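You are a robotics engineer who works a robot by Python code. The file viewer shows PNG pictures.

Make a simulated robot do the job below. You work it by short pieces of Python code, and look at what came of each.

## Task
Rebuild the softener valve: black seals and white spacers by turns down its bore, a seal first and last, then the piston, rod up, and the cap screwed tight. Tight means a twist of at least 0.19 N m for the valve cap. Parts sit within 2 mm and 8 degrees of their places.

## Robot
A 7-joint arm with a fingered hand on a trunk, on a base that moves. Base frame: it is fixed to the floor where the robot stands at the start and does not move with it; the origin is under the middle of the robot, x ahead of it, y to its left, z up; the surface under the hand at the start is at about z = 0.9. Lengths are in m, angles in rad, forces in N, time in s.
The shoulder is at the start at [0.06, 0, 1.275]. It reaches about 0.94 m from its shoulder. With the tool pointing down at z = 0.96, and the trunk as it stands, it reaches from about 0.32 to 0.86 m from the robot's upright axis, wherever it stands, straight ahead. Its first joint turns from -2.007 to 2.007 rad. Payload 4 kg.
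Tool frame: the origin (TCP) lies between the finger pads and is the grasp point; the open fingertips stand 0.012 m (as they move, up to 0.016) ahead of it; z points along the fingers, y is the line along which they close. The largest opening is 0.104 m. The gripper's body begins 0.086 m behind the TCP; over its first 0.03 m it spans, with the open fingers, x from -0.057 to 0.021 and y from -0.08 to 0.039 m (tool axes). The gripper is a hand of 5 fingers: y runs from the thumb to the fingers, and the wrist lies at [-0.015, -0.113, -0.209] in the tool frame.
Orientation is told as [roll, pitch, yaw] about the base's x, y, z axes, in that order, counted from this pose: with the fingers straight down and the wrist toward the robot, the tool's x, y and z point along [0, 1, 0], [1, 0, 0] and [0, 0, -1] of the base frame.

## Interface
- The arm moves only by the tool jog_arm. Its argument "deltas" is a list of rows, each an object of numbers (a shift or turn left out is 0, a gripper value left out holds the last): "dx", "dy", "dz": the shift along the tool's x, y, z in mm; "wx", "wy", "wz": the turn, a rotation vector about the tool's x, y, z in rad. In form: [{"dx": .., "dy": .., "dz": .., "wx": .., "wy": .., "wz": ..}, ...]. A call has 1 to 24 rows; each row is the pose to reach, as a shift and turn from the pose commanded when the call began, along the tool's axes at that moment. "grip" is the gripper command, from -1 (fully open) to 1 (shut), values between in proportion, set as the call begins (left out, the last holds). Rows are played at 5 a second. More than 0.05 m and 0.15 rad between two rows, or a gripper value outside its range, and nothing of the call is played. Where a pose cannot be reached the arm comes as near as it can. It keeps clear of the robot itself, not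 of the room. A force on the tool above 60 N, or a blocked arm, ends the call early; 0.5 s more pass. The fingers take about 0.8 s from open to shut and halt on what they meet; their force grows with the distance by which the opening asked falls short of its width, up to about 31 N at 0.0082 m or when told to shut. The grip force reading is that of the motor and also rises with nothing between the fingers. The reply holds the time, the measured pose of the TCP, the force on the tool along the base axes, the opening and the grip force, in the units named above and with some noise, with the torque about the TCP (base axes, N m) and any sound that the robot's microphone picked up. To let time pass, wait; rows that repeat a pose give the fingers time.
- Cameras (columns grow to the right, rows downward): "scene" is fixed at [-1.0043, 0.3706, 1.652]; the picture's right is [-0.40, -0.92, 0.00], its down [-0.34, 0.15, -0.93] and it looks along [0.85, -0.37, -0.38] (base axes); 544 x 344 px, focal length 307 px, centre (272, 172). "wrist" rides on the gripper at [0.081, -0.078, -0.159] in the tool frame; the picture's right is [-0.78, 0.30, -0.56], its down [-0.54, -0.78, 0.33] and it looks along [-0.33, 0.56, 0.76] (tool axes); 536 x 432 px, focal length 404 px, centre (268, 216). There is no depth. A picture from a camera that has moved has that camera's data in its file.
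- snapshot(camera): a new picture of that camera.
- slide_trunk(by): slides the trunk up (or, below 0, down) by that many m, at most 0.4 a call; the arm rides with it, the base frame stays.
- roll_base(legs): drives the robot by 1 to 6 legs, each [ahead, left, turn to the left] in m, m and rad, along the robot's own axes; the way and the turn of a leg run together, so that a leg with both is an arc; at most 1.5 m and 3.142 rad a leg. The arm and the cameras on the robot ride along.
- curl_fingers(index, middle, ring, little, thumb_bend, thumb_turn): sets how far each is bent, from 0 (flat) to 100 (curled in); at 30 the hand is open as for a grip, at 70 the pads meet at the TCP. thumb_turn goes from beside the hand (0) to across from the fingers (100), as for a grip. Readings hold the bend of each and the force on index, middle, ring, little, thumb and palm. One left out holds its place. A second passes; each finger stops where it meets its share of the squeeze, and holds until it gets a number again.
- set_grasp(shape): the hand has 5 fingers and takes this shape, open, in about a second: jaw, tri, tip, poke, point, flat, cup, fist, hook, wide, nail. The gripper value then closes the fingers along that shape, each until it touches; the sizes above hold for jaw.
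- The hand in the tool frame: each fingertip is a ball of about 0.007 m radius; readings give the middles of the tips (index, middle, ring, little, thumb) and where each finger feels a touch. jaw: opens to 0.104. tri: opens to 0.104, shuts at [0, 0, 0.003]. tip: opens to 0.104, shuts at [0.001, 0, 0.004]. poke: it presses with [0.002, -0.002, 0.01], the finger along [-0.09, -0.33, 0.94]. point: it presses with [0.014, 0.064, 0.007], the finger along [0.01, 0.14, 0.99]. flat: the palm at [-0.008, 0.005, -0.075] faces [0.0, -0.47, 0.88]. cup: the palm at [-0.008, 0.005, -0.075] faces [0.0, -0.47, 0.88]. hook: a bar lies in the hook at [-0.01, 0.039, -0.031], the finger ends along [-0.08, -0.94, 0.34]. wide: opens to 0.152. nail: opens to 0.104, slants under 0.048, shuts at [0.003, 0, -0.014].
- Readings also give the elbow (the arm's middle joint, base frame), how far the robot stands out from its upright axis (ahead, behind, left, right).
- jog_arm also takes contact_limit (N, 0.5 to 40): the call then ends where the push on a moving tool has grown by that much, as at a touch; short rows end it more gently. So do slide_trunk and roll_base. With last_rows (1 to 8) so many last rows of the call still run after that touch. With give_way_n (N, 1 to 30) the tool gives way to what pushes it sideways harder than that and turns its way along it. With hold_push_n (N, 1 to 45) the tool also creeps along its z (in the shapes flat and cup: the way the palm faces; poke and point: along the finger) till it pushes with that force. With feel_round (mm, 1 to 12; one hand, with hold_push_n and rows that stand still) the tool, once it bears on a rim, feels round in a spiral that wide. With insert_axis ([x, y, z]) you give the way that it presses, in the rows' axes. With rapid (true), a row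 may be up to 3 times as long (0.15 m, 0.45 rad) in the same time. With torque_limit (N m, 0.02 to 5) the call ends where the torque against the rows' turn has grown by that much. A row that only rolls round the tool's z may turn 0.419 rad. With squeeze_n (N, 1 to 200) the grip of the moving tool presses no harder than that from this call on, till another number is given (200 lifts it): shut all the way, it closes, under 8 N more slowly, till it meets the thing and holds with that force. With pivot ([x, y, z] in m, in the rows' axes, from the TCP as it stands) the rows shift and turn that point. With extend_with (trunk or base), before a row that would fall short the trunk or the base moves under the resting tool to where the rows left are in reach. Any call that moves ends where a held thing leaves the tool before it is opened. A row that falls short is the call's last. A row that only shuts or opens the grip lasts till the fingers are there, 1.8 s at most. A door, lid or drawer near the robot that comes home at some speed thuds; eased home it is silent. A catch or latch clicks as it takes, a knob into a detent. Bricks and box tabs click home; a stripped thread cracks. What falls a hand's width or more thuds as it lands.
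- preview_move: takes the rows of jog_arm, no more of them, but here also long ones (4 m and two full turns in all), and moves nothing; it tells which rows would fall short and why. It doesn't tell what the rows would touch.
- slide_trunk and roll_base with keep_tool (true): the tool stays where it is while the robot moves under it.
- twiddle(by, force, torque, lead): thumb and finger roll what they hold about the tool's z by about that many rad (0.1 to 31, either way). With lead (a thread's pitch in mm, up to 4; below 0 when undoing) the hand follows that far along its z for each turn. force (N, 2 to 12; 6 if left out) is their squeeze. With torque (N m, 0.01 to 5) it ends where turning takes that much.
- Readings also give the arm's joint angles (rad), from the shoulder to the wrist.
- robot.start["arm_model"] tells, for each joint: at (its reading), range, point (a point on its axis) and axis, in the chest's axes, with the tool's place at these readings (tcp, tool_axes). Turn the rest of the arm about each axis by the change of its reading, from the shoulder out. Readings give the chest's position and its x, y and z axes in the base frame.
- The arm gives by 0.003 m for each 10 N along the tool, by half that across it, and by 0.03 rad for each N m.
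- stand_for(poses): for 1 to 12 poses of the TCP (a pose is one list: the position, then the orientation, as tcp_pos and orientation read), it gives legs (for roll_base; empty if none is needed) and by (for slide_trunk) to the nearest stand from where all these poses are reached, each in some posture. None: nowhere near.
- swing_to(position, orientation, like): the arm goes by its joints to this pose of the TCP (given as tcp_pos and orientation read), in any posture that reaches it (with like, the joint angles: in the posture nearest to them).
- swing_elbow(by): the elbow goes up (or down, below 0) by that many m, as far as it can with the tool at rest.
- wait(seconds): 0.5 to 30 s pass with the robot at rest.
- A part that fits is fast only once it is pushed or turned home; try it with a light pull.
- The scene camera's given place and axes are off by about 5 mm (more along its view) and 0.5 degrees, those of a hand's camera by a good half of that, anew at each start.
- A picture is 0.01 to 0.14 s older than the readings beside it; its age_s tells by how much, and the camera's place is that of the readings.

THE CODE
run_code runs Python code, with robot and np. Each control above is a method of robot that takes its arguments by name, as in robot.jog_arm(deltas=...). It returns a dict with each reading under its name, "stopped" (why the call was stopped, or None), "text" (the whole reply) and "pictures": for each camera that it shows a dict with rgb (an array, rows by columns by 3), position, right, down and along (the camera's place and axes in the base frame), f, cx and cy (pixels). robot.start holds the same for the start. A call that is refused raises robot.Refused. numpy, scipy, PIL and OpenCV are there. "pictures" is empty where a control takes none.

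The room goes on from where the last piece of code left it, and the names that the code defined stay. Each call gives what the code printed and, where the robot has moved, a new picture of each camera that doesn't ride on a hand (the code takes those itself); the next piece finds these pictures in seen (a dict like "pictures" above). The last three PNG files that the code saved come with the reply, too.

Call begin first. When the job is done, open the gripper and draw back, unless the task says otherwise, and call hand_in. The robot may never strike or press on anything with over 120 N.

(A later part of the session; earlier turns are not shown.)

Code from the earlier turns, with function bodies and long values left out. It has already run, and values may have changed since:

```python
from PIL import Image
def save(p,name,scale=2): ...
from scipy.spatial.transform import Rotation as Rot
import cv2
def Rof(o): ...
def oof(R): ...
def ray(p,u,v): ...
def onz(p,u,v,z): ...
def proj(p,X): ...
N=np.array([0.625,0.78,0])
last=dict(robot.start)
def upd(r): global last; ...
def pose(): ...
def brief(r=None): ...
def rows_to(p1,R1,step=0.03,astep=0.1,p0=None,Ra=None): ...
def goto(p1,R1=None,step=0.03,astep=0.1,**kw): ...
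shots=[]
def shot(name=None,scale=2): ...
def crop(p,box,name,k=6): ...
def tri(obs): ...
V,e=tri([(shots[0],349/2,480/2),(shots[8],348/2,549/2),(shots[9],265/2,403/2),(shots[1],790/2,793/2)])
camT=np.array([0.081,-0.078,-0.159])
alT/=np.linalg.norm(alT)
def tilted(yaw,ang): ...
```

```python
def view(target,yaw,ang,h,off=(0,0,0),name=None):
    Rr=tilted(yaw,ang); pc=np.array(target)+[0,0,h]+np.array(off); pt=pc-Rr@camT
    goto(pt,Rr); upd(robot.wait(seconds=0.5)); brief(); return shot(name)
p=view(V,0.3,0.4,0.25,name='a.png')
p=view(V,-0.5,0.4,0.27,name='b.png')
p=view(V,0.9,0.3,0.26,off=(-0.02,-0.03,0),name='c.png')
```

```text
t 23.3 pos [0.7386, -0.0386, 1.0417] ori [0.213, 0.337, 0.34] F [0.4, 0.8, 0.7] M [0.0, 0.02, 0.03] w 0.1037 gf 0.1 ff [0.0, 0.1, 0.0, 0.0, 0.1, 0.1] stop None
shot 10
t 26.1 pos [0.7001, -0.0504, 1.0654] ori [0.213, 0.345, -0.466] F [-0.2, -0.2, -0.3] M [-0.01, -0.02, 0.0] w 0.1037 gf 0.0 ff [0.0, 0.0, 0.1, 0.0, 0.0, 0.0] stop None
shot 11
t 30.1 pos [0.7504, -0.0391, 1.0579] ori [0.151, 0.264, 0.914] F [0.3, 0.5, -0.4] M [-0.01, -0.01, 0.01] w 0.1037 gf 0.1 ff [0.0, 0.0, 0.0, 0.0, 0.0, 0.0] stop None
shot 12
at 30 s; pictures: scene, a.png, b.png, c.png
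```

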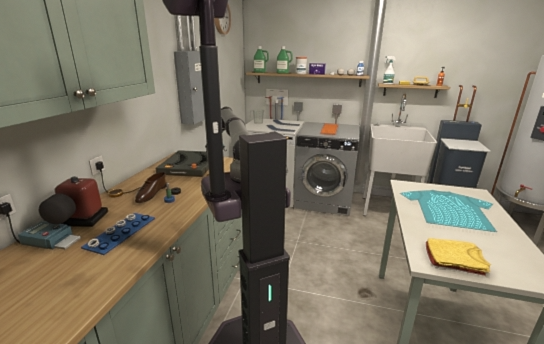

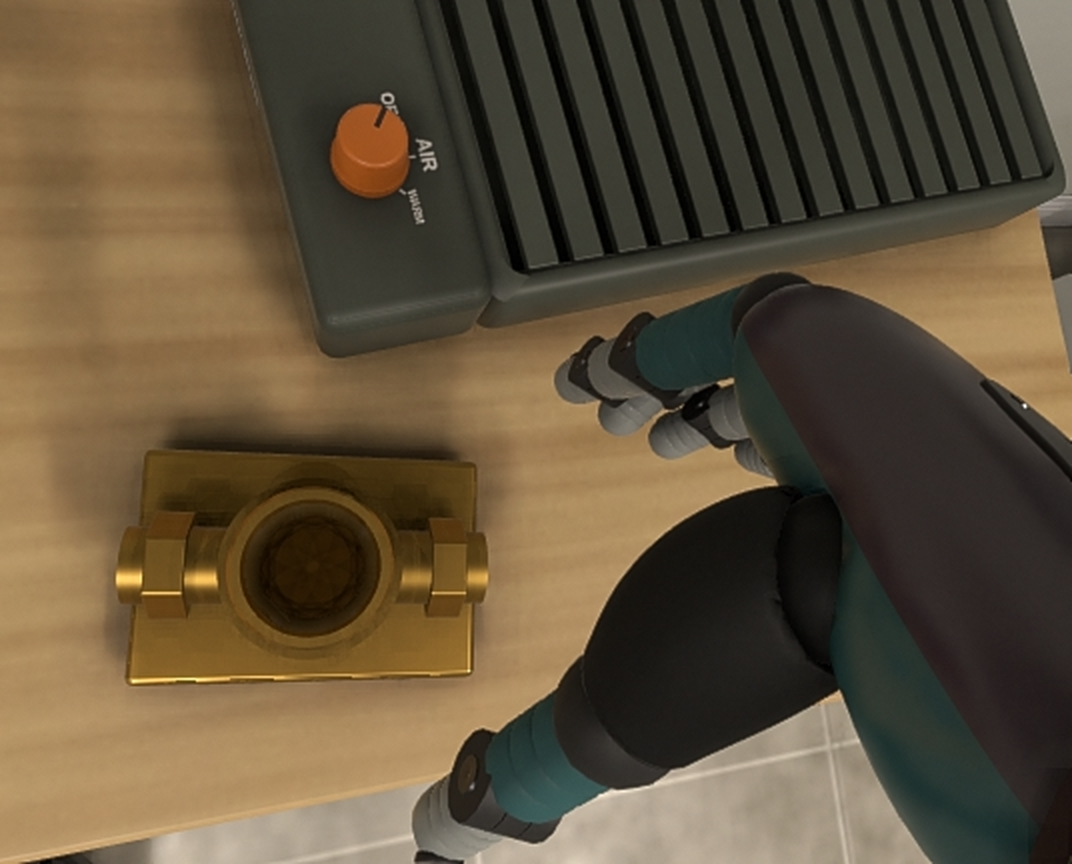

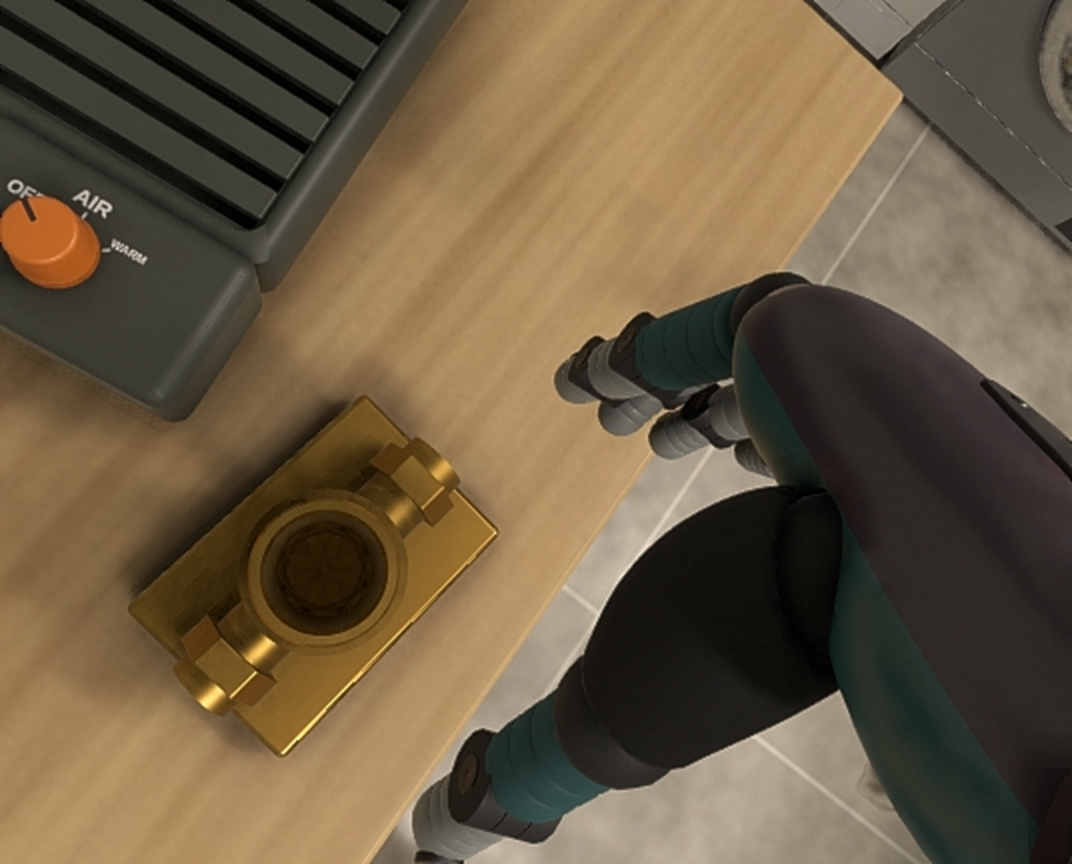

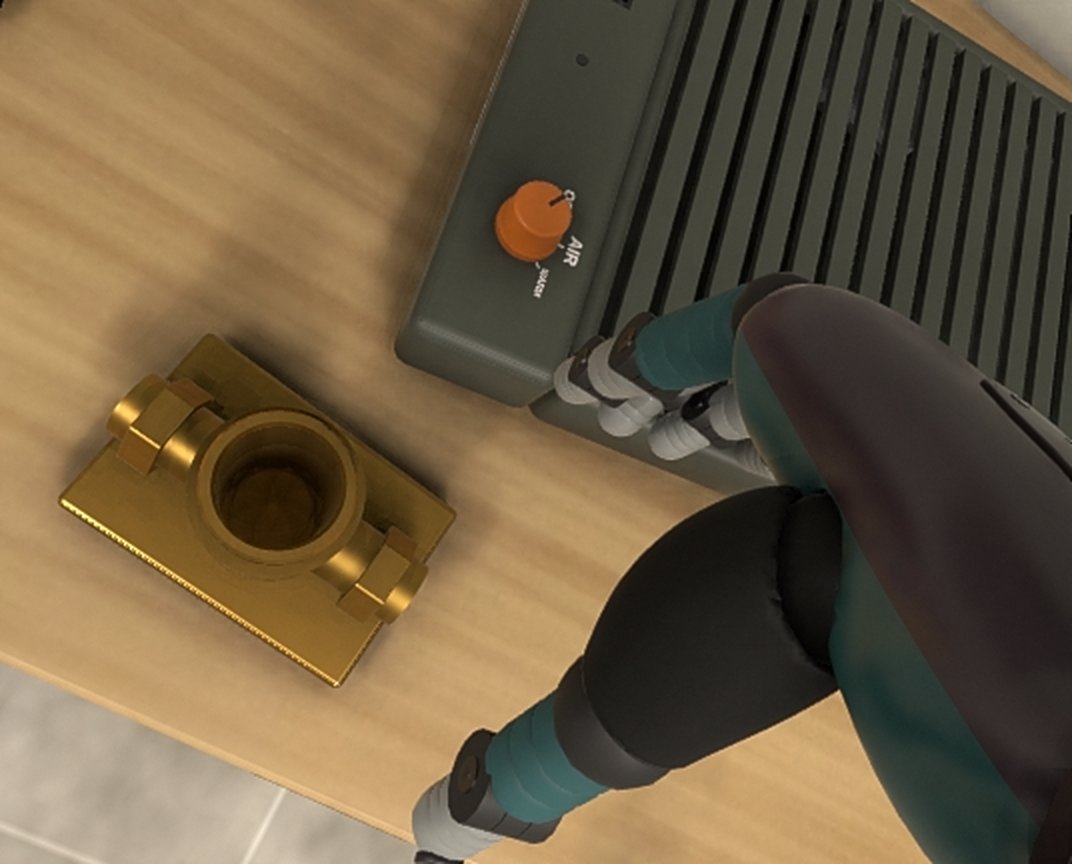

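```python
for i in range(5):
    r=upd(robot.wait(seconds=0.5)); p=robot.snapshot(camera='wrist')['pictures']['wrist']
    t,R=pose()
    print(r['tcp_pos'],r['orientation'],r['joint angles'],p['position'],p['along'],R.T@(p['position']-t))
p=robot.snapshot(camera='wrist');print(p['text'],p['taken'],p['pictures']['wrist']['position'])
p=robot.snapshot(camera='wrist');print(p['pictures']['wrist']['position'])
for q in shots:
    print(q['R'].T@(q['position']-q['tcp']),q['R'].T@q['right'],q['R'].T@q['along'])
crop(shots[10],(100,230,210,340),'a.png',8);crop(shots[4],(110,170,260,300),'b.png',7);crop(shots[5],(130,140,290,370),'c.png',5)
```

```text
[0.7505, -0.0392, 1.058] [0.151, 0.262, 0.914] [0.169, 1.543, 0.658, 0.026, -0.258, 1.499, -1.014] [ 0.6878 -0.0304  1.2416] [ 0.3705  0.1274 -0.9201] [ 0.0799 -0.0778 -0.159 ]
[0.7505, -0.0392, 1.058] [0.151, 0.262, 0.914] [0.169, 1.543, 0.658, 0.026, -0.258, 1.499, -1.014] [ 0.6878 -0.0304  1.2416] [ 0.3705  0.1274 -0.92  ] [ 0.0799 -0.0778 -0.159 ]
[0.7505, -0.0392, 1.058] [0.151, 0.262, 0.914] [0.169, 1.543, 0.658, 0.026, -0.258, 1.499, -1.014] [ 0.6878 -0.0304  1.2416] [ 0.3705  0.1274 -0.92  ] [ 0.0799 -0.0778 -0.159 ]
[0.7505, -0.0392, 1.058] [0.151, 0.262, 0.914] [0.169, 1.543, 0.658, 0.026, -0.258, 1.499, -1.014] [ 0.6878 -0.0304  1.2416] [ 0.3705  0.1274 -0.9201] [ 0.0799 -0.0778 -0.159 ]
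[0.7505, -0.0392, 1.058] [0.151, 0.262, 0.914] [0.169, 1.543, 0.658, 0.026, -0.258, 1.499, -1.014] [ 0.6878 -0.0304  1.2416] [ 0.3705  0.1274 -0.9201] [ 0.0799 -0.0778 -0.159 ]
taken  [ 0.6878 -0.0304  1.2416]
[ 0.6878 -0.0304  1.2416]
[ 0.08   -0.0774 -0.1595] [-0.7772  0.2966 -0.555 ] [-0.3319  0.5559  0.762 ]
[ 0.0811 -0.0776 -0.1593] [-0.7753  0.2967 -0.5576] [-0.335   0.5552  0.7612]
[ 0.0818 -0.0769 -0.1595] [-0.7773  0.2938 -0.5564] [-0.3348  0.5553  0.7613]
[ 0.0805 -0.0796 -0.1597] [-0.7755  0.2949 -0.5582] [-0.3351  0.557   0.7599]
[ 0.0809 -0.0773 -0.1585] [-0.7766  0.295  -0.5567] [-0.3333  0.5574  0.7604]
[ 0.0814 -0.0774 -0.1583] [-0.7775  0.2966 -0.5547] [-0.3321  0.5553  0.7624]
[ 0.082  -0.0789 -0.1581] [-0.7762  0.2962 -0.5565] [-0.3337  0.5559  0.7613]
[ 0.0799 -0.0785 -0.1606] [-0.7767  0.2982 -0.5549] [-0.3328  0.5539  0.7633]
[ 0.0821 -0.0799 -0.1601] [-0.7751  0.2958 -0.5583] [-0.3351  0.5566  0.7601]
[ 0.0813 -0.0794 -0.1589] [-0.7762  0.2962 -0.5565] [-0.3346  0.5547  0.7618]
[ 0.0812 -0.0795 -0.159 ] [-0.7765  0.2962 -0.5562] [-0.3325  0.5571  0.761 ]
[ 0.0809 -0.0781 -0.1593] [-0.7768  0.2949 -0.5565] [-0.3348  0.5551  0.7614]
[ 0.0797 -0.0782 -0.1589] [-0.7767  0.2953 -0.5564] [-0.3339  0.556   0.7613]
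at 33 s; pictures: scene, a.png, b.png, c.png
```

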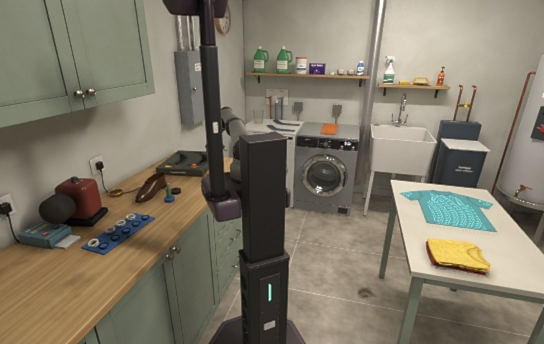

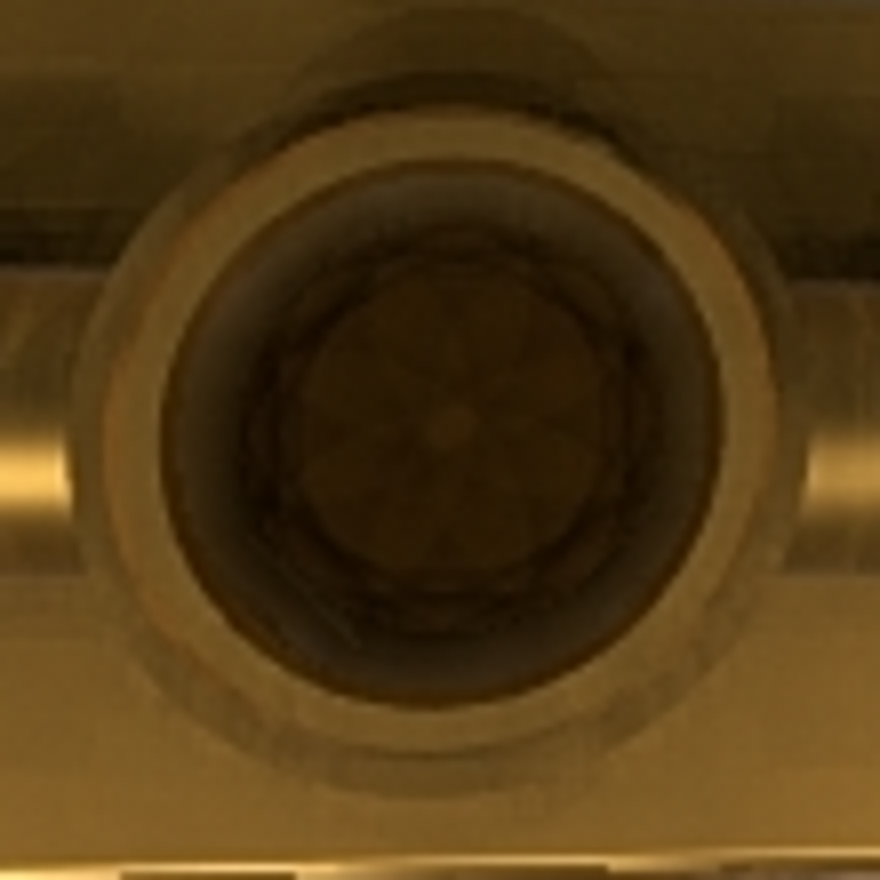

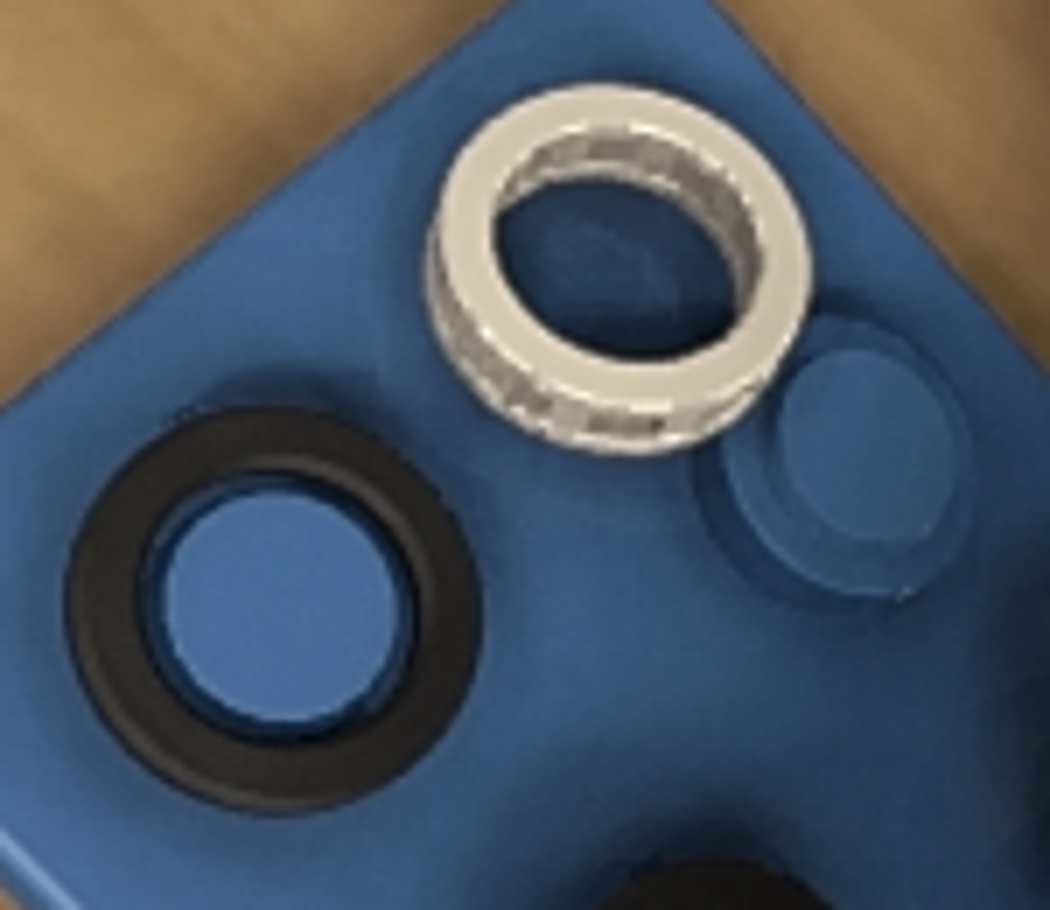

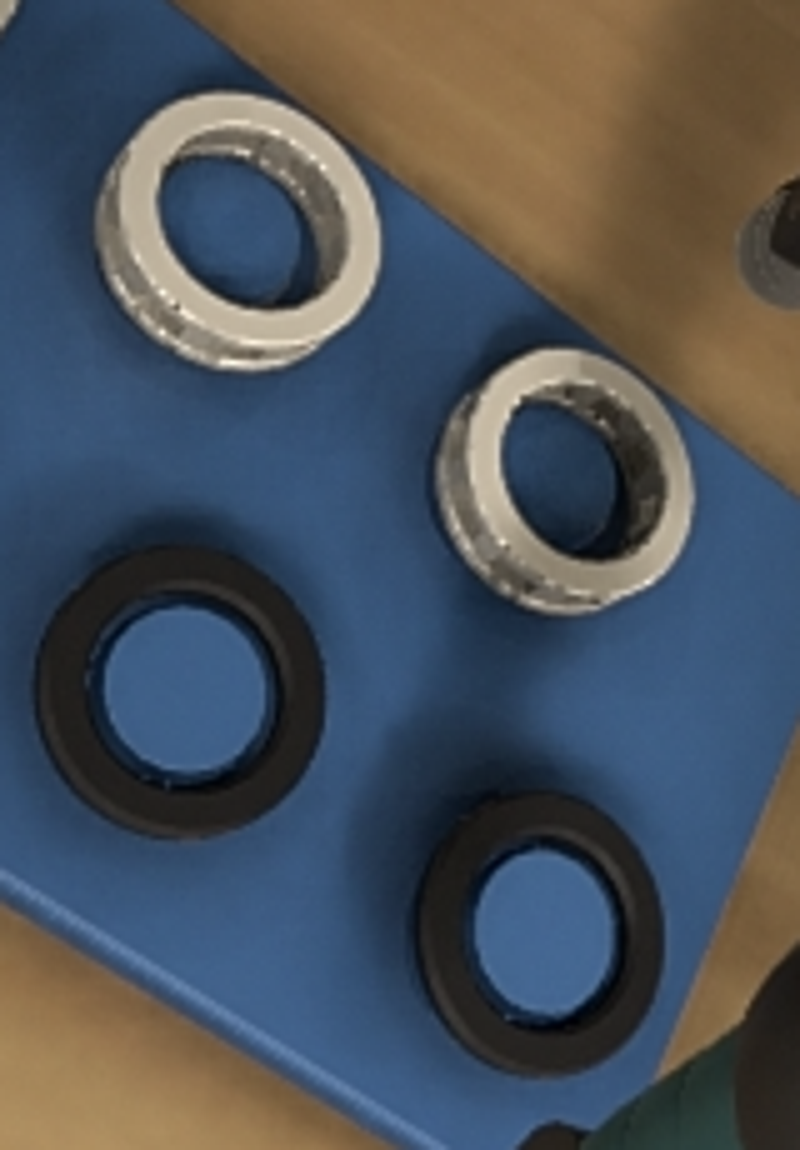

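```python
from scipy.ndimage import map_coordinates, gaussian_filter
from scipy.optimize import least_squares
HE=np.zeros(6)  # correction in camera axes: translation, rotation
def cam(p,he=None):
    he=HE if he is None else he
    Rc=np.stack([p['right'],p['down'],p['along']],1); U,_,Vt=np.linalg.svd(Rc); Rc=U@Vt
    pos=p['position']+Rc@he[:3]; Rc=Rc@Rot.from_rotvec(he[3:6]).as_matrix()
    return dict(position=pos,right=Rc[:,0],down=Rc[:,1],along=Rc[:,2],f=p['f'],cx=p['cx'],cy=p['cy'],rgb=p['rgb'])
def circ(c,n=72):
    a=np.linspace(0,2*np.pi,n,endpoint=False)
    return np.stack([c[0]+c[3]*np.cos(a),c[1]+c[3]*np.sin(a),np.full(n,c[2])],1)
def edges(p,uv,pol,wch,rng=3.0,thr=3):
    g=gaussian_filter(p['rgb'].astype(float)@np.array(wch),0.6)
    t=np.roll(uv,-1,0)-np.roll(uv,1,0); n=np.stack([t[:,1],-t[:,0]],1); n/=np.linalg.norm(n,axis=1)[:,None]
    if np.mean(np.sum(n*(uv-uv.mean(0)),1))<0:n=-n
    ss=np.arange(-rng,rng+.01,0.1);out=[]
    for q,m in zip(uv,n):
        if not(4<q[0]<g.shape[1]-4 and 4<q[1]<g.shape[0]-4):continue
        P=q+ss[:,None]*m
        f=lambda P:map_coordinates(g,[P[:,1]-.5,P[:,0]-.5],order=1)
        d=pol*(f(P+.6*m)-f(P-.6*m));d=gaussian_filter(d,3);k=np.argmax(d)
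        if d[k]>thr and 0<k<len(ss)-1: out.append(P[k])
    return np.array(out).reshape(-1,2)
def cres(cp,c,pts):
    d=cp['along']+np.outer((pts[:,0]-cp['cx'])/cp['f'],cp['right'])+np.outer((pts[:,1]-cp['cy'])/cp['f'],cp['down'])
    t=(c[2]-cp['position'][2])/d[:,2]; X=cp['position']+d*t[:,None]
    return (np.hypot(X[:,0]-c[0],X[:,1]-c[1])-c[3])*cp['f']/t
G=[1/3,1/3,1/3];B=[0,0,1]
F={ # name:(radius,polarity outward,channel,{shot:(u,v) in 2x px})
'valve':(0.0215,1,[.6,.4,0],{0:(349,480),8:(348,549),9:(265,403),10:(310,568),11:(324,572),12:(278,486)}),
'p1':(0.0105,-1,B,{2:(403,667),5:(477,653),6:(247,496)}),
'p2':(0.0105,-1,B,{2:(301,600),5:(333,556),6:(135,358),3:(583,822)}),
'p3':(0.0105,-1,B,{2:(191,525),5:(170,446)}),
'p4':(0.0105,-1,B,{2:(69,444),3:(404,637),4:(426,643)}),
'p5':(0.0105,-1,B,{3:(307,540),4:(300,513)}),
'w1':(0.020,-1,[1,0,0],{2:(418,535),5:(490,468),6:(326,346),4:(774,794)}),
'w2':(0.020,-1,[1,0,0],{2:(322,464),5:(359,367),6:(227,219)}),
'w3':(0.020,-1,[1,0,0],{2:(217,388),5:(209,254),6:(121,85),3:(527,588)}),
'w4':(0.020,-1,[1,0,0],{3:(382,457),4:(398,410)}),
}
C={};E={}
for k,(r0,pol,ch,ob) in F.items():
    X,e=tri([(shots[i],u/2,v/2) for i,(u,v) in ob.items()]);C[k]=np.r_[X,r0];print(k,X,e)
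```

```text
valve [ 0.7037 -0.0018  0.9895] [array([-1.2,  0.5]), array([1.4, 0. ]), array([ 1.7, -1.6]), array([-0.5,  3. ]), array([-5.1, -1.6]), array([-0.2,  4. ])]
p1 [0.3589 0.4065 0.9226] [array([-1. ,  1.9]), array([ 0.2, -1.6]), array([ 1.4, -0.6])]
p2 [0.3173 0.4459 0.9235] [array([-0.6,  1.7]), array([ 0.4, -1.7]), array([ 1.1, -0.5]), array([-0.4,  0.1])]
p3 [0.283  0.4927 0.8971] [array([-1. ,  0.3]), array([ 1.3, -0.4])]
p4 [0.2363 0.528  0.9179] [array([-0.2,  0.5]), array([-1. , -0.1]), array([ 1.6, -0.5])]
p5 [0.1908 0.5653 0.9274] [array([-1.1,  0.3]), array([ 1.4, -0.4])]
w1 [0.3792 0.4671 0.9258] [array([-1.4,  0.7]), array([-0.7, -1.6]), array([1.7, 0.7]), array([0.9, 0.6])]
w2 [0.3369 0.5062 0.9282] [array([-0.7,  1.5]), array([-0.4, -1.7]), array([ 1.4, -0.1])]
w3 [0.2952 0.5467 0.9277] [array([-0.8,  1. ]), array([-0.8, -2.8]), array([2.3, 0.5]), array([-0.5,  1.1])]
w4 [0.2291 0.6085 0.9167] [array([-1. , -0.2]), array([1.2, 0.3])]
at 33 s; pictures: none, as the robot has not moved
```

```python
names=list(F)
def res0(x):
    he=x[:6];out=[he[:3]/0.003*.5,he[3:]/0.006*.5]
    for j,k in enumerate(names):
        X=x[6+3*j:9+3*j]
        for i,(u,v) in F[k][3].items(): out.append(proj(cam(shots[i],he),X)-[u/2,v/2])
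    return np.concatenate(out)
sol=least_squares(res0,np.r_[np.zeros(6),np.concatenate([C[k][:3] for k in names])],x_scale=0.001)
HE=sol.x[:6];print(HE,np.std(sol.fun))
for j,k in enumerate(names): C[k][:3]=sol.x[6+3*j:9+3*j];print(k,C[k])
def extract(rng):
    for k in names:
        for i,(u,v) in F[k][3].items():
            cp=cam(shots[i]);uv=proj(cp,circ(C[k]))
            if rng>2.5: uv+=np.array([u/2,v/2])-proj(cp,C[k][:3])
            E[k,i]=edges(cp,uv,F[k][1],F[k][2],rng)
def res1(x):
    he=x[:6];out=[he[:3]/0.003,he[3:]/0.006];cs={}
    for j,k in enumerate(names):
        for i in F[k][3]:
            if i not in cs: cs[i]=cam(shots[i],he)
            out.append(cres(cs[i],x[6+4*j:10+4*j],E[k,i]))
    return np.concatenate(out)
for rng in (3,2,1.5):
    extract(rng)
    sol=least_squares(res1,np.r_[HE,np.concatenate([C[k] for k in names])],x_scale=0.001,loss='soft_l1',f_scale=0.3)
    HE=sol.x[:6]
    for j,k in enumerate(names): C[k]=sol.x[6+4*j:10+4*j]
    print(HE,np.median(np.abs(sol.fun)))
for k in names: print(k,C[k],[(i,len(E[k,i]),round(float(np.median(np.abs(cres(cam(shots[i]),C[k],E[k,i])))),2)) for i in F[k][3]])
```

```text
[-0.0007 -0.0007 -0.0024 -0.0129 -0.01   -0.0007] 0.5622507500805303
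valve [ 0.7    -0.0007  0.983   0.0215]
p1 [0.3549 0.4032 0.9196 0.0105]
p2 [0.3126 0.4423 0.9224 0.0105]
p3 [0.2748 0.4868 0.9079 0.0105]
p4 [0.23   0.5237 0.9207 0.0105]
p5 [0.1808 0.5573 0.9438 0.0105]
w1 [0.3745 0.4636 0.9247 0.02  ]
w2 [0.3329 0.5036 0.9253 0.02  ]
w3 [0.2906 0.5431 0.9265 0.02  ]
w4 [0.2182 0.5991 0.9294 0.02  ]
[-0.0016 -0.0003  0.0013 -0.0137 -0.0109  0.0014] 0.37814902819214075
[-0.0023 -0.0007  0.0017 -0.0149 -0.0105  0.0014] 0.33788576330752507
[-0.0027 -0.0011  0.0017 -0.016  -0.0097  0.0011] 0.28020878228010887
valve [ 0.7002 -0.0004  0.9827  0.0197] [(0, 60, 0.63), (8, 72, 0.29), (9, 21, 0.56), (10, 43, 0.79), (11, 72, 0.42), (12, 72, 0.23)]
p1 [0.3555 0.4039 0.9169 0.0105] [(2, 72, 0.14), (5, 72, 0.24), (6, 72, 0.39)]
p2 [0.3141 0.4438 0.9174 0.0105] [(2, 72, 0.37), (5, 72, 0.24), (6, 72, 0.28), (3, 49, 0.65)]
p3 [0.2744 0.4857 0.9114 0.0106] [(2, 72, 0.28), (5, 72, 0.18)]
p4 [0.2316 0.5254 0.9144 0.0106] [(2, 72, 0.23), (3, 32, 0.82), (4, 72, 0.17)]
p5 [0.1798 0.5569 0.9455 0.0092] [(3, 71, 0.44), (4, 72, 0.19)]
w1 [0.3758 0.4638 0.9215 0.0187] [(2, 58, 0.18), (5, 41, 0.43), (6, 62, 0.24), (4, 57, 0.19)]
w2 [0.3337 0.5035 0.9228 0.019 ] [(2, 50, 0.44), (5, 40, 0.29), (6, 42, 0.3)]
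w3 [0.2921 0.5434 0.9232 0.0186] [(2, 62, 0.68), (5, 61, 0.21), (6, 70, 0.14), (3, 68, 0.15)]
w4 [0.2202 0.5983 0.9255 0.019 ] [(3, 61, 0.53), (4, 44, 0.37)]
at 33 s; pictures: none, as the robot has not moved
```

```python
goto([0.62,0.05,1.12],Rof([0,0,0.4]));goto([0.42,0.33,1.12],Rof([0,0,0.8]))
M1=np.array([0.325,0.475,0.92]);M2=np.array([0.245,0.545,0.92])
def look(target,yaw,ang,dist,uv=(170,230),name=None,zmin=0.99,go=True):
    Rr=tilted(yaw,ang)
    rt=np.array([-0.7765,0.296,-0.5563]);al=np.array([-0.334,0.556,0.7613]);dn=np.cross(al,rt)
    d=Rr@(al+rt*(uv[0]-268)/404+dn*(uv[1]-216)/404);d/=np.linalg.norm(d)
    pt=np.array(target)-d*dist-Rr@camT
    if not go: print(pt,pt@N,oof(Rr));return
    assert pt[2]>zmin,pt
    goto(pt,Rr); upd(robot.wait(seconds=0.6)); brief(); return shot(name)
plan=[(M1,0.9,0,0.33),(M1,0.3,0,0.33),(M1,0.3,0.4,0.33),(M1,1.0,0.4,0.33),(M1,1.6,0.3,0.34),(M1,1.7,0,0.33),(M2,1.7,0,0.33),(M2,1.2,0.3,0.34),(M2,0.5,0.35,0.34),(M2,0.5,0,0.33),(M2,1.1,-0.15,0.33)]
for a in plan: look(*a,go=False)
```

```text
[0.3046 0.4037 1.0519] 0.5052337162150826 [0.  0.  0.9]
[0.2679 0.4276 1.0519] 0.5009782246693197 [0.  0.  0.3]
[0.3213 0.415  1.0589] 0.5245044055335212 [0.2114 0.3421 0.3367]
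[0.3609 0.4267 1.0589] 0.5583764591330431 [0.2114 0.3421 1.0367]
[0.375  0.4412 1.069 ] 0.5785185304023526 [0.1558 0.2574 1.6202]
[0.362  0.4107 1.0519] 0.5465590846786665 [0.  0.  1.7]
[0.282  0.4807 1.0519] 0.5511590846786666 [0.  0.  1.7]
[0.2779 0.4944 1.069 ] 0.5593035800256665 [0.1558 0.2574 1.2202]
[0.245  0.4848 1.0691] 0.5312953657873725 [0.1832 0.2999 0.5278]
[0.1984 0.4872 1.0519] 0.5040590642472198 [0.  0.  0.5]
[0.223  0.4607 1.0438] 0.4987124214606764 [-0.0766 -0.1291  1.105 ]
at 38 s; pictures: scene
```

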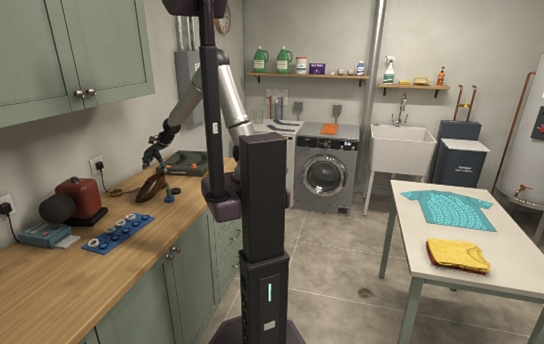

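```python
n0=len(shots)
for a in plan: look(*a)
def sheet(idx,name,cols=4,draw=None,sc=0.75):
    ims=[]
    for i in idx:
        im=shots[i]['rgb'].copy()
        ims.append(cv2.resize(im,None,fx=sc,fy=sc,interpolation=cv2.INTER_AREA))
    while len(ims)%cols: ims.append(np.zeros_like(ims[0]))
    Image.fromarray(np.vstack([np.hstack(ims[j:j+cols]) for j in range(0,len(ims),cols)])).save(name)
sheet(range(n0,len(shots)),'a.png')
```

```text
t 40.6 pos [0.3031, 0.4029, 1.0529] ori [0.006, 0.0, 0.907] F [0.3, 0.1, -0.5] M [0.04, 0.0, 0.0] w 0.1037 gf 0.1 ff [0.0, 0.2, 0.1, 0.0, 0.0, 0.1] stop None
shot 13
t 44.1 pos [0.2677, 0.4264, 1.0517] ori [-0.001, -0.009, 0.299] F [-0.6, 0.3, 0.3] M [0.02, -0.02, -0.01] w 0.1037 gf 0.0 ff [0.0, 0.0, 0.1, 0.0, 0.0, 0.0] stop None
shot 14
t 46.4 pos [0.3216, 0.4155, 1.0585] ori [0.212, 0.351, 0.338] F [0.4, 0.4, -0.4] M [-0.04, 0.01, -0.03] w 0.1037 gf 0.0 ff [0.0, 0.1, 0.1, 0.1, 0.0, 0.0] stop None
shot 15
t 49.0 pos [0.3615, 0.4279, 1.0594] ori [0.21, 0.34, 1.035] F [-0.4, -0.5, -0.3] M [0.04, -0.02, -0.01] w 0.1037 gf 0.2 ff [0.0, 0.0, 0.0, 0.0, 0.0, 0.1] stop None
shot 16
t 51.3 pos [0.3713, 0.4367, 1.0658] ori [0.168, 0.274, 1.491] F [-0.1, -0.8, -0.6] M [0.02, 0.01, -0.03] w 0.1037 gf 0.0 ff [0.0, 0.0, 0.0, 0.1, 0.1, 0.1] stop None
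shot 17
t 52.5 pos [0.3684, 0.4326, 1.0657] ori [0.147, 0.238, 1.495] F [0.7, 0.0, 0.9] M [-0.02, 0.0, 0.0] w 0.1037 gf 0.0 ff [0.1, 0.0, 0.0, 0.0, 0.0, 0.0] stop None
shot 18
t 54.4 pos [0.2834, 0.4822, 1.0506] ori [-0.001, 0.0, 1.697] F [0.0, 0.5, -0.2] M [0.02, 0.01, 0.0] w 0.1037 gf 0.0 ff [0.0, 0.0, 0.1, 0.0, 0.0, 0.0] stop None
shot 19
t 56.8 pos [0.2757, 0.4933, 1.0675] ori [0.152, 0.256, 1.222] F [0.2, 0.3, -0.1] M [-0.01, 0.0, 0.01] w 0.1037 gf 0.1 ff [0.0, 0.0, 0.0, 0.0, 0.1, 0.1] stop None
shot 20
t 59.8 pos [0.2469, 0.4859, 1.0717] ori [0.184, 0.299, 0.528] F [-0.2, -1.1, -0.6] M [-0.01, 0.04, 0.0] w 0.1037 gf 0.0 ff [0.0, 0.0, 0.0, 0.0, 0.0, 0.0] stop None
shot 21
t 61.7 pos [0.1983, 0.4856, 1.0514] ori [0.002, 0.003, 0.499] F [0.1, -0.1, -1.1] M [-0.01, -0.01, 0.03] w 0.1037 gf 0.0 ff [0.0, 0.0, 0.0, 0.1, 0.1, 0.1] stop None
shot 22
t 64.3 pos [0.2222, 0.4627, 1.0422] ori [-0.077, -0.123, 1.107] F [-0.1, 0.0, 0.9] M [0.02, -0.03, -0.01] w 0.1037 gf 0.2 ff [0.0, 0.0, 0.1, 0.0, 0.0, 0.1] stop None
shot 23
at 64 s; pictures: scene, a.png
```

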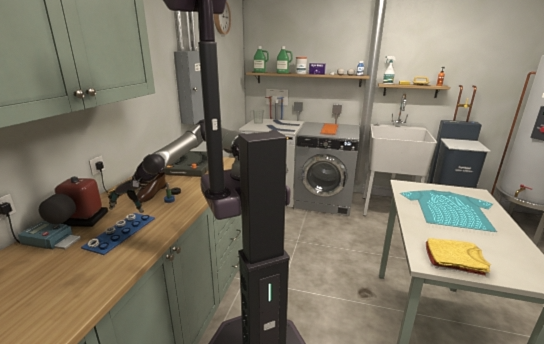

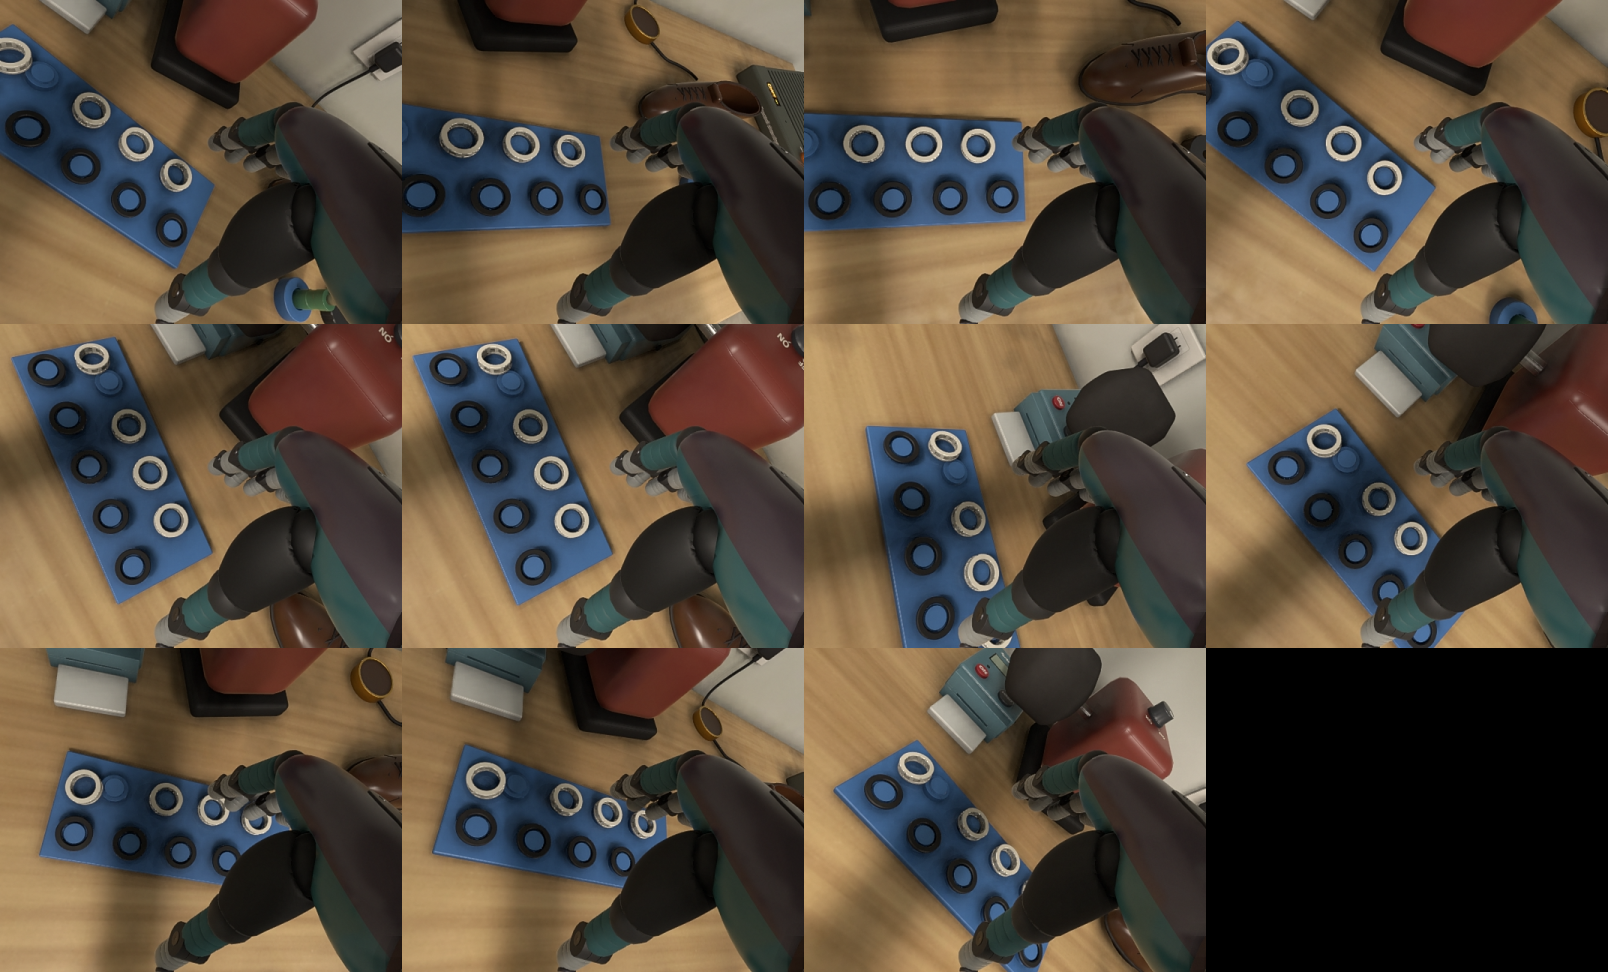

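```python
print(last['text'])
for i in range(n0,len(shots)): print(i,shots[i]['joints'])
mask=np.zeros((432,536),np.uint8)
cv2.fillPoly(mask,[(np.array([(545,375),(590,325),(640,300),(770,262),(850,280),(1072,440),(1072,864),(402,864),(405,800),(470,720),(570,650),(600,570),(660,510),(750,480),(645,465),(590,435)])/2).astype(np.int32)],1)
def unm(pts): return pts[mask[pts[:,1].astype(int),pts[:,0].astype(int)]==0] if len(pts) else pts
C['p3']=np.array([0.273,0.485,0.917,0.0105]);C['p5']=np.array([0.190,0.565,0.917,0.0105]);C['p4'][:]=[0.2316,0.525,0.917,0.0105]
use=list(range(13,24))
pn=['p1','p2','p3','p4','p5']
obs={}
for i in use+[2,3,4,5,6]:
    p=shots[i];cp=cam(p)
    for k in pn:
        uv=proj(cp,circ(C[k]));c=uv.mean(0)
        if not(22<c[0]<510 and 22<c[1]<410): continue
        if mask[uv[:,1].astype(int).clip(0,431),uv[:,0].astype(int).clip(0,535)].any(): continue
        for rng in (5,2.5,1.5):
            e=edges(cp,uv,-1,B,rng); 
            if len(e)<30:break
            el=cv2.fitEllipse(e.astype(np.float32));uv=uv+np.array(el[0])-uv.mean(0)
        if len(e)>=60: obs[k,i]=e;print(k,i,np.round(np.array(el[0])-c,1),end=' | ')
    print()
```

```text
clock: 64.3
tcp_pos: [0.2222, 0.4627, 1.0422]
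orientation: [-0.077, -0.123, 1.107]
wrist_force: [-0.1, 0.0, 0.9]
mean force: [-0.53, 0.15, 0.02]
moment: [0.02, -0.03, -0.01]
width: 0.1037
grasp_force: 0.2
shape: jaw
bend: [30.0, 30.0, 30.0, 30.0, 30.0, 97.0]
finger forces: [0.0, 0.0, 0.1, 0.0, 0.0, 0.1]
fingertips: [[0.006, 0.0584, 0.0039], [-0.0108, 0.0595, 0.0032], [-0.0273, 0.0583, -0.0007], [-0.0433, 0.0567, -0.0188], [-0.0001, -0.0584, 0.0018]]
joint angles: [-0.251, 1.569, 1.417, 2.082, 0.717, -1.299, -1.768]
elbow: [0.3991, 0.0886, 1.2845]
trunk travel left (down, up): [-0.865, 0.125]
robot x, y, heading: [0.0003, 0.0018, -0.003]
stands out: [0.473, 0.276, 0.528, 0.276]
chest position: [0.0021, 0.002, 1.2849]
chest axes: [[1.0, 0.0, -0.0012], [0.0, 1.0, -0.0017], [0.0012, 0.0017, 1.0]]
13 [-1.161, 0.562, -0.162, 2.082, -0.014, -0.138, 0.164]
14 [-1.353, 0.63, -0.052, 1.96, 1.868, -0.539, -0.998]
15 [-0.62, 0.663, 0.426, 1.843, 2.398, -0.422, -1.812]
16 [-0.22, 0.99, 0.932, 1.595, 2.302, -0.677, -2.69]
17 [-0.086, 1.616, 1.698, 1.475, 1.625, -1.307, -3.011]
18 [-0.07, 1.724, 1.799, 1.532, 1.494, -1.37, -3.005]
19 [-0.113, 1.803, 1.745, 1.763, 1.276, -1.143, -2.993]
20 [-0.269, 1.702, 1.78, 1.613, 1.312, -1.391, -2.443]
21 [-0.319, 1.665, 1.749, 1.754, 1.162, -1.59, -1.564]
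22 [-0.532, 1.604, 1.546, 1.859, 0.913, -1.749, -1.3]
23 [-0.251, 1.569, 1.417, 2.082, 0.717, -1.299, -1.768]
p1 13 [-0.  2.] | p2 13 [-0.5  1.8] | p3 13 [-0.6  3.2] | p4 13 [-0.7  3.2] | 
p1 14 [0.2 1.5] | p2 14 [0.1 1.6] | p3 14 [1.6 3. ] | p4 14 [2.1 3.1] | 
p1 15 [0.4 3. ] | p2 15 [0.3 2.9] | p3 15 [1.4 4.3] | p4 15 [1.3 4.3] | 
p1 16 [-2.9  1.9] | p2 16 [-2.9  1.7] | p3 16 [-3.2  3.4] | p4 16 [-3.1  3.5] | 
p1 17 [-3.4 -0. ] | p2 17 [-3.4 -0.4] | p3 17 [-4.4  0.6] | p4 17 [-4.3  0.6] | p5 17 [-3.9  1. ] | 
p1 18 [-1.9  0. ] | p2 18 [-2.1 -0.4] | p3 18 [-2.9  0.7] | p4 18 [-2.8  0.8] | p5 18 [-2.5  1.1] | 
p2 19 [-1.1 -1.8] | p3 19 [-2.3 -0.7] | p4 19 [-2.2 -0.7] | p5 19 [-2.1 -0.4] | 
p3 20 [-3.   2.4] | p4 20 [-2.9  2.3] | p5 20 [-2.7  2.6] | 
p3 21 [-1.7  3.8] | p4 21 [-1.7  3.8] | p5 21 [-1.7  4. ] | 
p3 22 [-1.  4.] | p4 22 [-1.  4.] | p5 22 [-0.7  4. ] | 
p3 23 [-2.1  0.3] | p4 23 [-2.   0.1] | p5 23 [-1.8 -0.1] | 
p1 2 [-0.1 -0.1] | p2 2 [-0.3 -0.4] | p3 2 [-0.4  0.6] | p4 2 [-0.3  0.3] | 
p4 3 [-0.2  1.9] | p5 3 [-0.3  1.9] | 
p4 4 [-2.1  0.2] | p5 4 [-2.   0.3] | 
p1 5 [ 0.1 -0.1] | p2 5 [ 0.  -0.2] | p3 5 [0.5 1.7] | 
p1 6 [-0.6  0.4] | p2 6 [-0.5  0.4] |
at 64 s; pictures: none, as the robot has not moved
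```

```python
for i in (8,11,12,10,0): obs['valve',i]=E['valve',i]
kn=pn+['valve']
ids=sorted({i for k,i in obs})
def camx(p,he,dz,fs=0,src='cam'):
    cp=cam(p,he)
    if src=='tcp':
        Rc=p['R']@RcT; q=dict(p,position=p['tcp']+p['R']@pcT,right=Rc[:,0],down=Rc[:,1],along=Rc[:,2]); cp=cam(q,he)
    Rn=Rot.from_rotvec(dz[3:]).as_matrix();t=p['tcp']
    cp['position']=t+Rn@(cp['position']-t)+dz[:3]
    for k in('right','down','along'):cp[k]=Rn@cp[k]
    cp['f']=cp['f']*(1+fs)
    return cp
pcT=np.mean([q['R'].T@(q['position']-q['tcp']) for q in shots],0)
RcT=np.mean([q['R'].T@np.stack([q['right'],q['down'],q['along']],1) for q in shots],0);U,_,Vt=np.linalg.svd(RcT);RcT=U@Vt
print(pcT,RcT)
def ba(sp,sr,src='cam',sf=1e-5):
    def res(x):
        he=x[:6];fs=x[6];cs=x[7:7+4*len(kn)].reshape(-1,4);dz=x[7+4*len(kn):].reshape(-1,6)
        out=[he[:3]/0.003,he[3:]/0.008,[fs/sf],(dz[:,:3]/sp).ravel(),(dz[:,3:]/sr).ravel()]
        cc={i:camx(shots[i],he,dz[j],fs,src) for j,i in enumerate(ids)}
        r=[cres(cc[i],cs[kn.index(k)],e[::3]) for (k,i),e in obs.items()]
        r=np.concatenate(r); 
        return np.concatenate(out+[np.sign(r)*np.sqrt(2*(np.sqrt(1+(r/0.2)**2)-1))*.7])
    sol=least_squares(res,np.r_[HE,0,np.concatenate([C[k] for k in kn]),np.zeros(6*len(ids))],x_scale=0.001,max_nfev=25)
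    x=sol.x;dz=x[7+4*len(kn):].reshape(-1,6)
    cov=np.linalg.inv(sol.jac.T@sol.jac)
    print(src,'cost',sol.cost,'HE',x[:7],'+-',np.sqrt(np.diag(cov))[:7]);print(x[7:7+4*len(kn)].reshape(-1,4));print('dz rms',dz.std(0))
    return x,dz
import time;t0=time.time()
x1,dz1=ba(0.0007,0.003);print(time.time()-t0)
x2,dz2=ba(0.0007,0.003,'tcp')
print(np.c_[ids,dz1*1000].round(1))
```

```text
[ 0.0812 -0.0783 -0.1591] [[-0.7762 -0.5346 -0.3342]
 [ 0.2959 -0.777   0.5556]
 [-0.5567  0.3323  0.7613]]
cam cost 165.967532069143 HE [-0.0024  0.0006 -0.0038 -0.0085 -0.0067  0.0013  0.    ] +- [0.0009 0.0007 0.0011 0.002  0.002  0.0025 0.    ]
[[ 0.354   0.4026  0.9194  0.0106]
 [ 0.3122  0.4428  0.9198  0.0105]
 [ 0.2706  0.483   0.9198  0.0105]
 [ 0.229   0.5232  0.9199  0.0105]
 [ 0.1874  0.5632  0.9199  0.0105]
 [ 0.6994 -0.0002  0.9857  0.0199]]
dz rms [0.0004 0.0004 0.0004 0.001  0.0011 0.0007]
11.677796125411987
tcp cost 169.1863005231599 HE [-0.0022  0.0008 -0.0043 -0.007  -0.0056 -0.0007 -0.    ] +- [0.0009 0.0007 0.0011 0.002  0.002  0.0025 0.    ]
[[ 0.3549  0.4024  0.9199  0.0106]
 [ 0.313   0.4426  0.9202  0.0105]
 [ 0.2712  0.4828  0.92    0.0106]
 [ 0.2295  0.5229  0.9201  0.0106]
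 [ 0.1876  0.5629  0.9201  0.0106]
 [ 0.6996 -0.0003  0.9865  0.0198]]
dz rms [0.0005 0.0004 0.0004 0.0012 0.0012 0.0007]
[[ 0.  -0.2  0.1  0.3 -0.  -0.5  0.2]
 [ 2.  -0.3 -0.6 -0.7 -3.1  1.   0.4]
 [ 3.  -0.6  0.4 -0.7  0.7  2.7  0.7]
 [ 4.  -0.1 -0.4  0.3  0.1  0.1 -0.2]
 [ 5.  -0.6 -0.4  0.4  0.7  1.8  0.4]
 [ 6.   0.  -0.1  0.4 -0.1 -0.3  0.4]
 [ 8.   0.4 -0.3  0.2 -1.5 -1.3 -0.3]
 [10.  -0.3 -0.4 -0.  -0.5  0.3  0.5]
 [11.   0.2  0.  -0.4 -0.3 -0.3 -0.2]
 [12.  -0.1  0.7 -0.   0.9  0.2 -0.5]
 [13.   0.2  0.6 -0.6  1.8  1.5 -0.4]
 [14.  -0.3 -0.1  0.4 -0.1  0.5 -1.2]
 [15.  -0.6  0.9 -0.2  0.4 -0.5  1.1]
 [16.   0.5  0.2  0.6  0.3 -0.9  0.7]
 [17.   0.8 -0.1 -0.3  0.2 -1.5  0.2]
 [18.   0.  -0.2 -0.4 -1.  -0.1 -0. ]
 [19.  -0.4  0.1 -0.2 -0.8 -0.3 -2. ]
 [20.  -0.1  0.2  0.4  0.6  0.7 -0.4]
 [21.   0.2 -0.1 -0.1 -0.3 -0.6 -0.7]
 [22.   0.7  0.2  0.5  0.6 -1.8  1.1]
 [23.   0.5 -0.5  0.2 -1.6 -0.8 -0.5]]
at 64 s; pictures: none, as the robot has not moved
```

```python
HE=x1[:6].copy();HE2=x2[:6].copy()
for j,k in enumerate(kn): C[k]=x1[7+4*j:11+4*j].copy()
CP={i:camx(shots[i],HE,dz1[j]) for j,i in enumerate(ids)}
def cam2(p):
    a=cam(p,HE);b=camx(p,HE2,np.zeros(6),0,'tcp')
    for k in('position','right','down','along'): a[k]=(a[k]+b[k])/2
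    return a
def getcp(i): return CP[i] if i in CP else cam2(shots[i])
def fitc(c,idx,pol,ch,rngs=(3,2,1.2),sel=None,fix=(),thr=3,usemask=True,verbose=True):
    c=np.array(c,float)
    for rng in rngs:
        ee={}
        for i in idx:
            cp=getcp(i);P=circ(c);uv=proj(cp,P)
            e=edges(cp,uv,pol,ch,rng,thr)
            if usemask: e=unm(e)
            if sel is not None and len(e):
                X=np.array([onz(cp,u,v,c[2]) for u,v in e]);dv=(cp['position']-c[:3])[:2];dv/=np.linalg.norm(dv)
                cs=((X[:,:2]-c[:2])@dv)/c[3]; e=e[sel(cs)]
            if len(e)>8: ee[i]=e
        free=[j for j in range(4) if j not in fix]
        def f(x):
            cc=c.copy();cc[free]=x
            return np.concatenate([cres(getcp(i),cc,e) for i,e in ee.items()])
        sol=least_squares(f,c[free],x_scale=0.001,loss='soft_l1',f_scale=0.2);c[free]=sol.x
    if verbose:print(c,'med',np.median(np.abs(sol.fun)).round(2),len(sol.fun))
    return c
mi=list(range(13,24))+[4,5,6]
far=lambda cs:cs<-0.1; near=lambda cs:cs>0.1
for k,g in dict(w1=(0.3745,0.462),w2=(0.333,0.502),w3=(0.291,0.542),w4=(0.2185,0.596)).items():
    print(k);C[k]=fitc([*g,0.926,0.0187],mi,-1,[1,0,0],sel=far,thr=10)
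    fitc([*C[k][:3],0.0135],mi,1,[1,0,0],sel=near,thr=10)
    fitc([*C[k][:2],0.916,0.0187],mi,-1,[1,0,0],sel=near,thr=10)
for j in range(1,6):
    print('s',j);C['s%d'%j]=fitc([*C['p%d'%j][:2],0.919,0.019],mi,1,B,sel=far)
    fitc([*C['p%d'%j][:2],0.917,0.019],mi,1,B,sel=near)
```

```text
w1
[0.3737 0.4626 0.9263 0.0186] med 0.1 282
[0.3737 0.4626 0.9265 0.0134] med 0.1 306
[0.3738 0.4626 0.917  0.0186] med 0.11 313
w2
[0.3321 0.5029 0.9265 0.0186] med 0.11 389
[0.332  0.5029 0.9267 0.0133] med 0.1 437
[0.3321 0.5029 0.9174 0.0186] med 0.12 426
w3
[0.2897 0.5431 0.9267 0.0186] med 0.11 449
[0.2897 0.5431 0.9269 0.0134] med 0.1 460
[0.2897 0.5431 0.9175 0.0187] med 0.12 454
w4
[0.2222 0.6017 0.9203 0.0185] med 0.33 229
[0.2193 0.6023 0.9247 0.0137] med 0.25 273
[0.221  0.6006 0.9165 0.0187] med 0.28 257
s 1
[0.3543 0.4029 0.9189 0.0187] med 0.1 258
[0.3543 0.4028 0.9166 0.0186] med 0.1 249
s 2
[0.3125 0.4431 0.9193 0.0186] med 0.11 319
[0.3125 0.443  0.9171 0.0185] med 0.1 378
s 3
[0.2707 0.4834 0.9192 0.0188] med 0.12 373
[0.2707 0.4833 0.9173 0.0185] med 0.14 374
s 4
[0.2291 0.5233 0.9199 0.0185] med 0.12 389
[0.2291 0.5233 0.9168 0.0182] med 0.22 355
s 5
[0.1876 0.5635 0.9194 0.0187] med 0.15 250
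[0.1875 0.5634 0.9172 0.0184] med 0.12 263
at 64 s; pictures: none, as the robot has not moved
```

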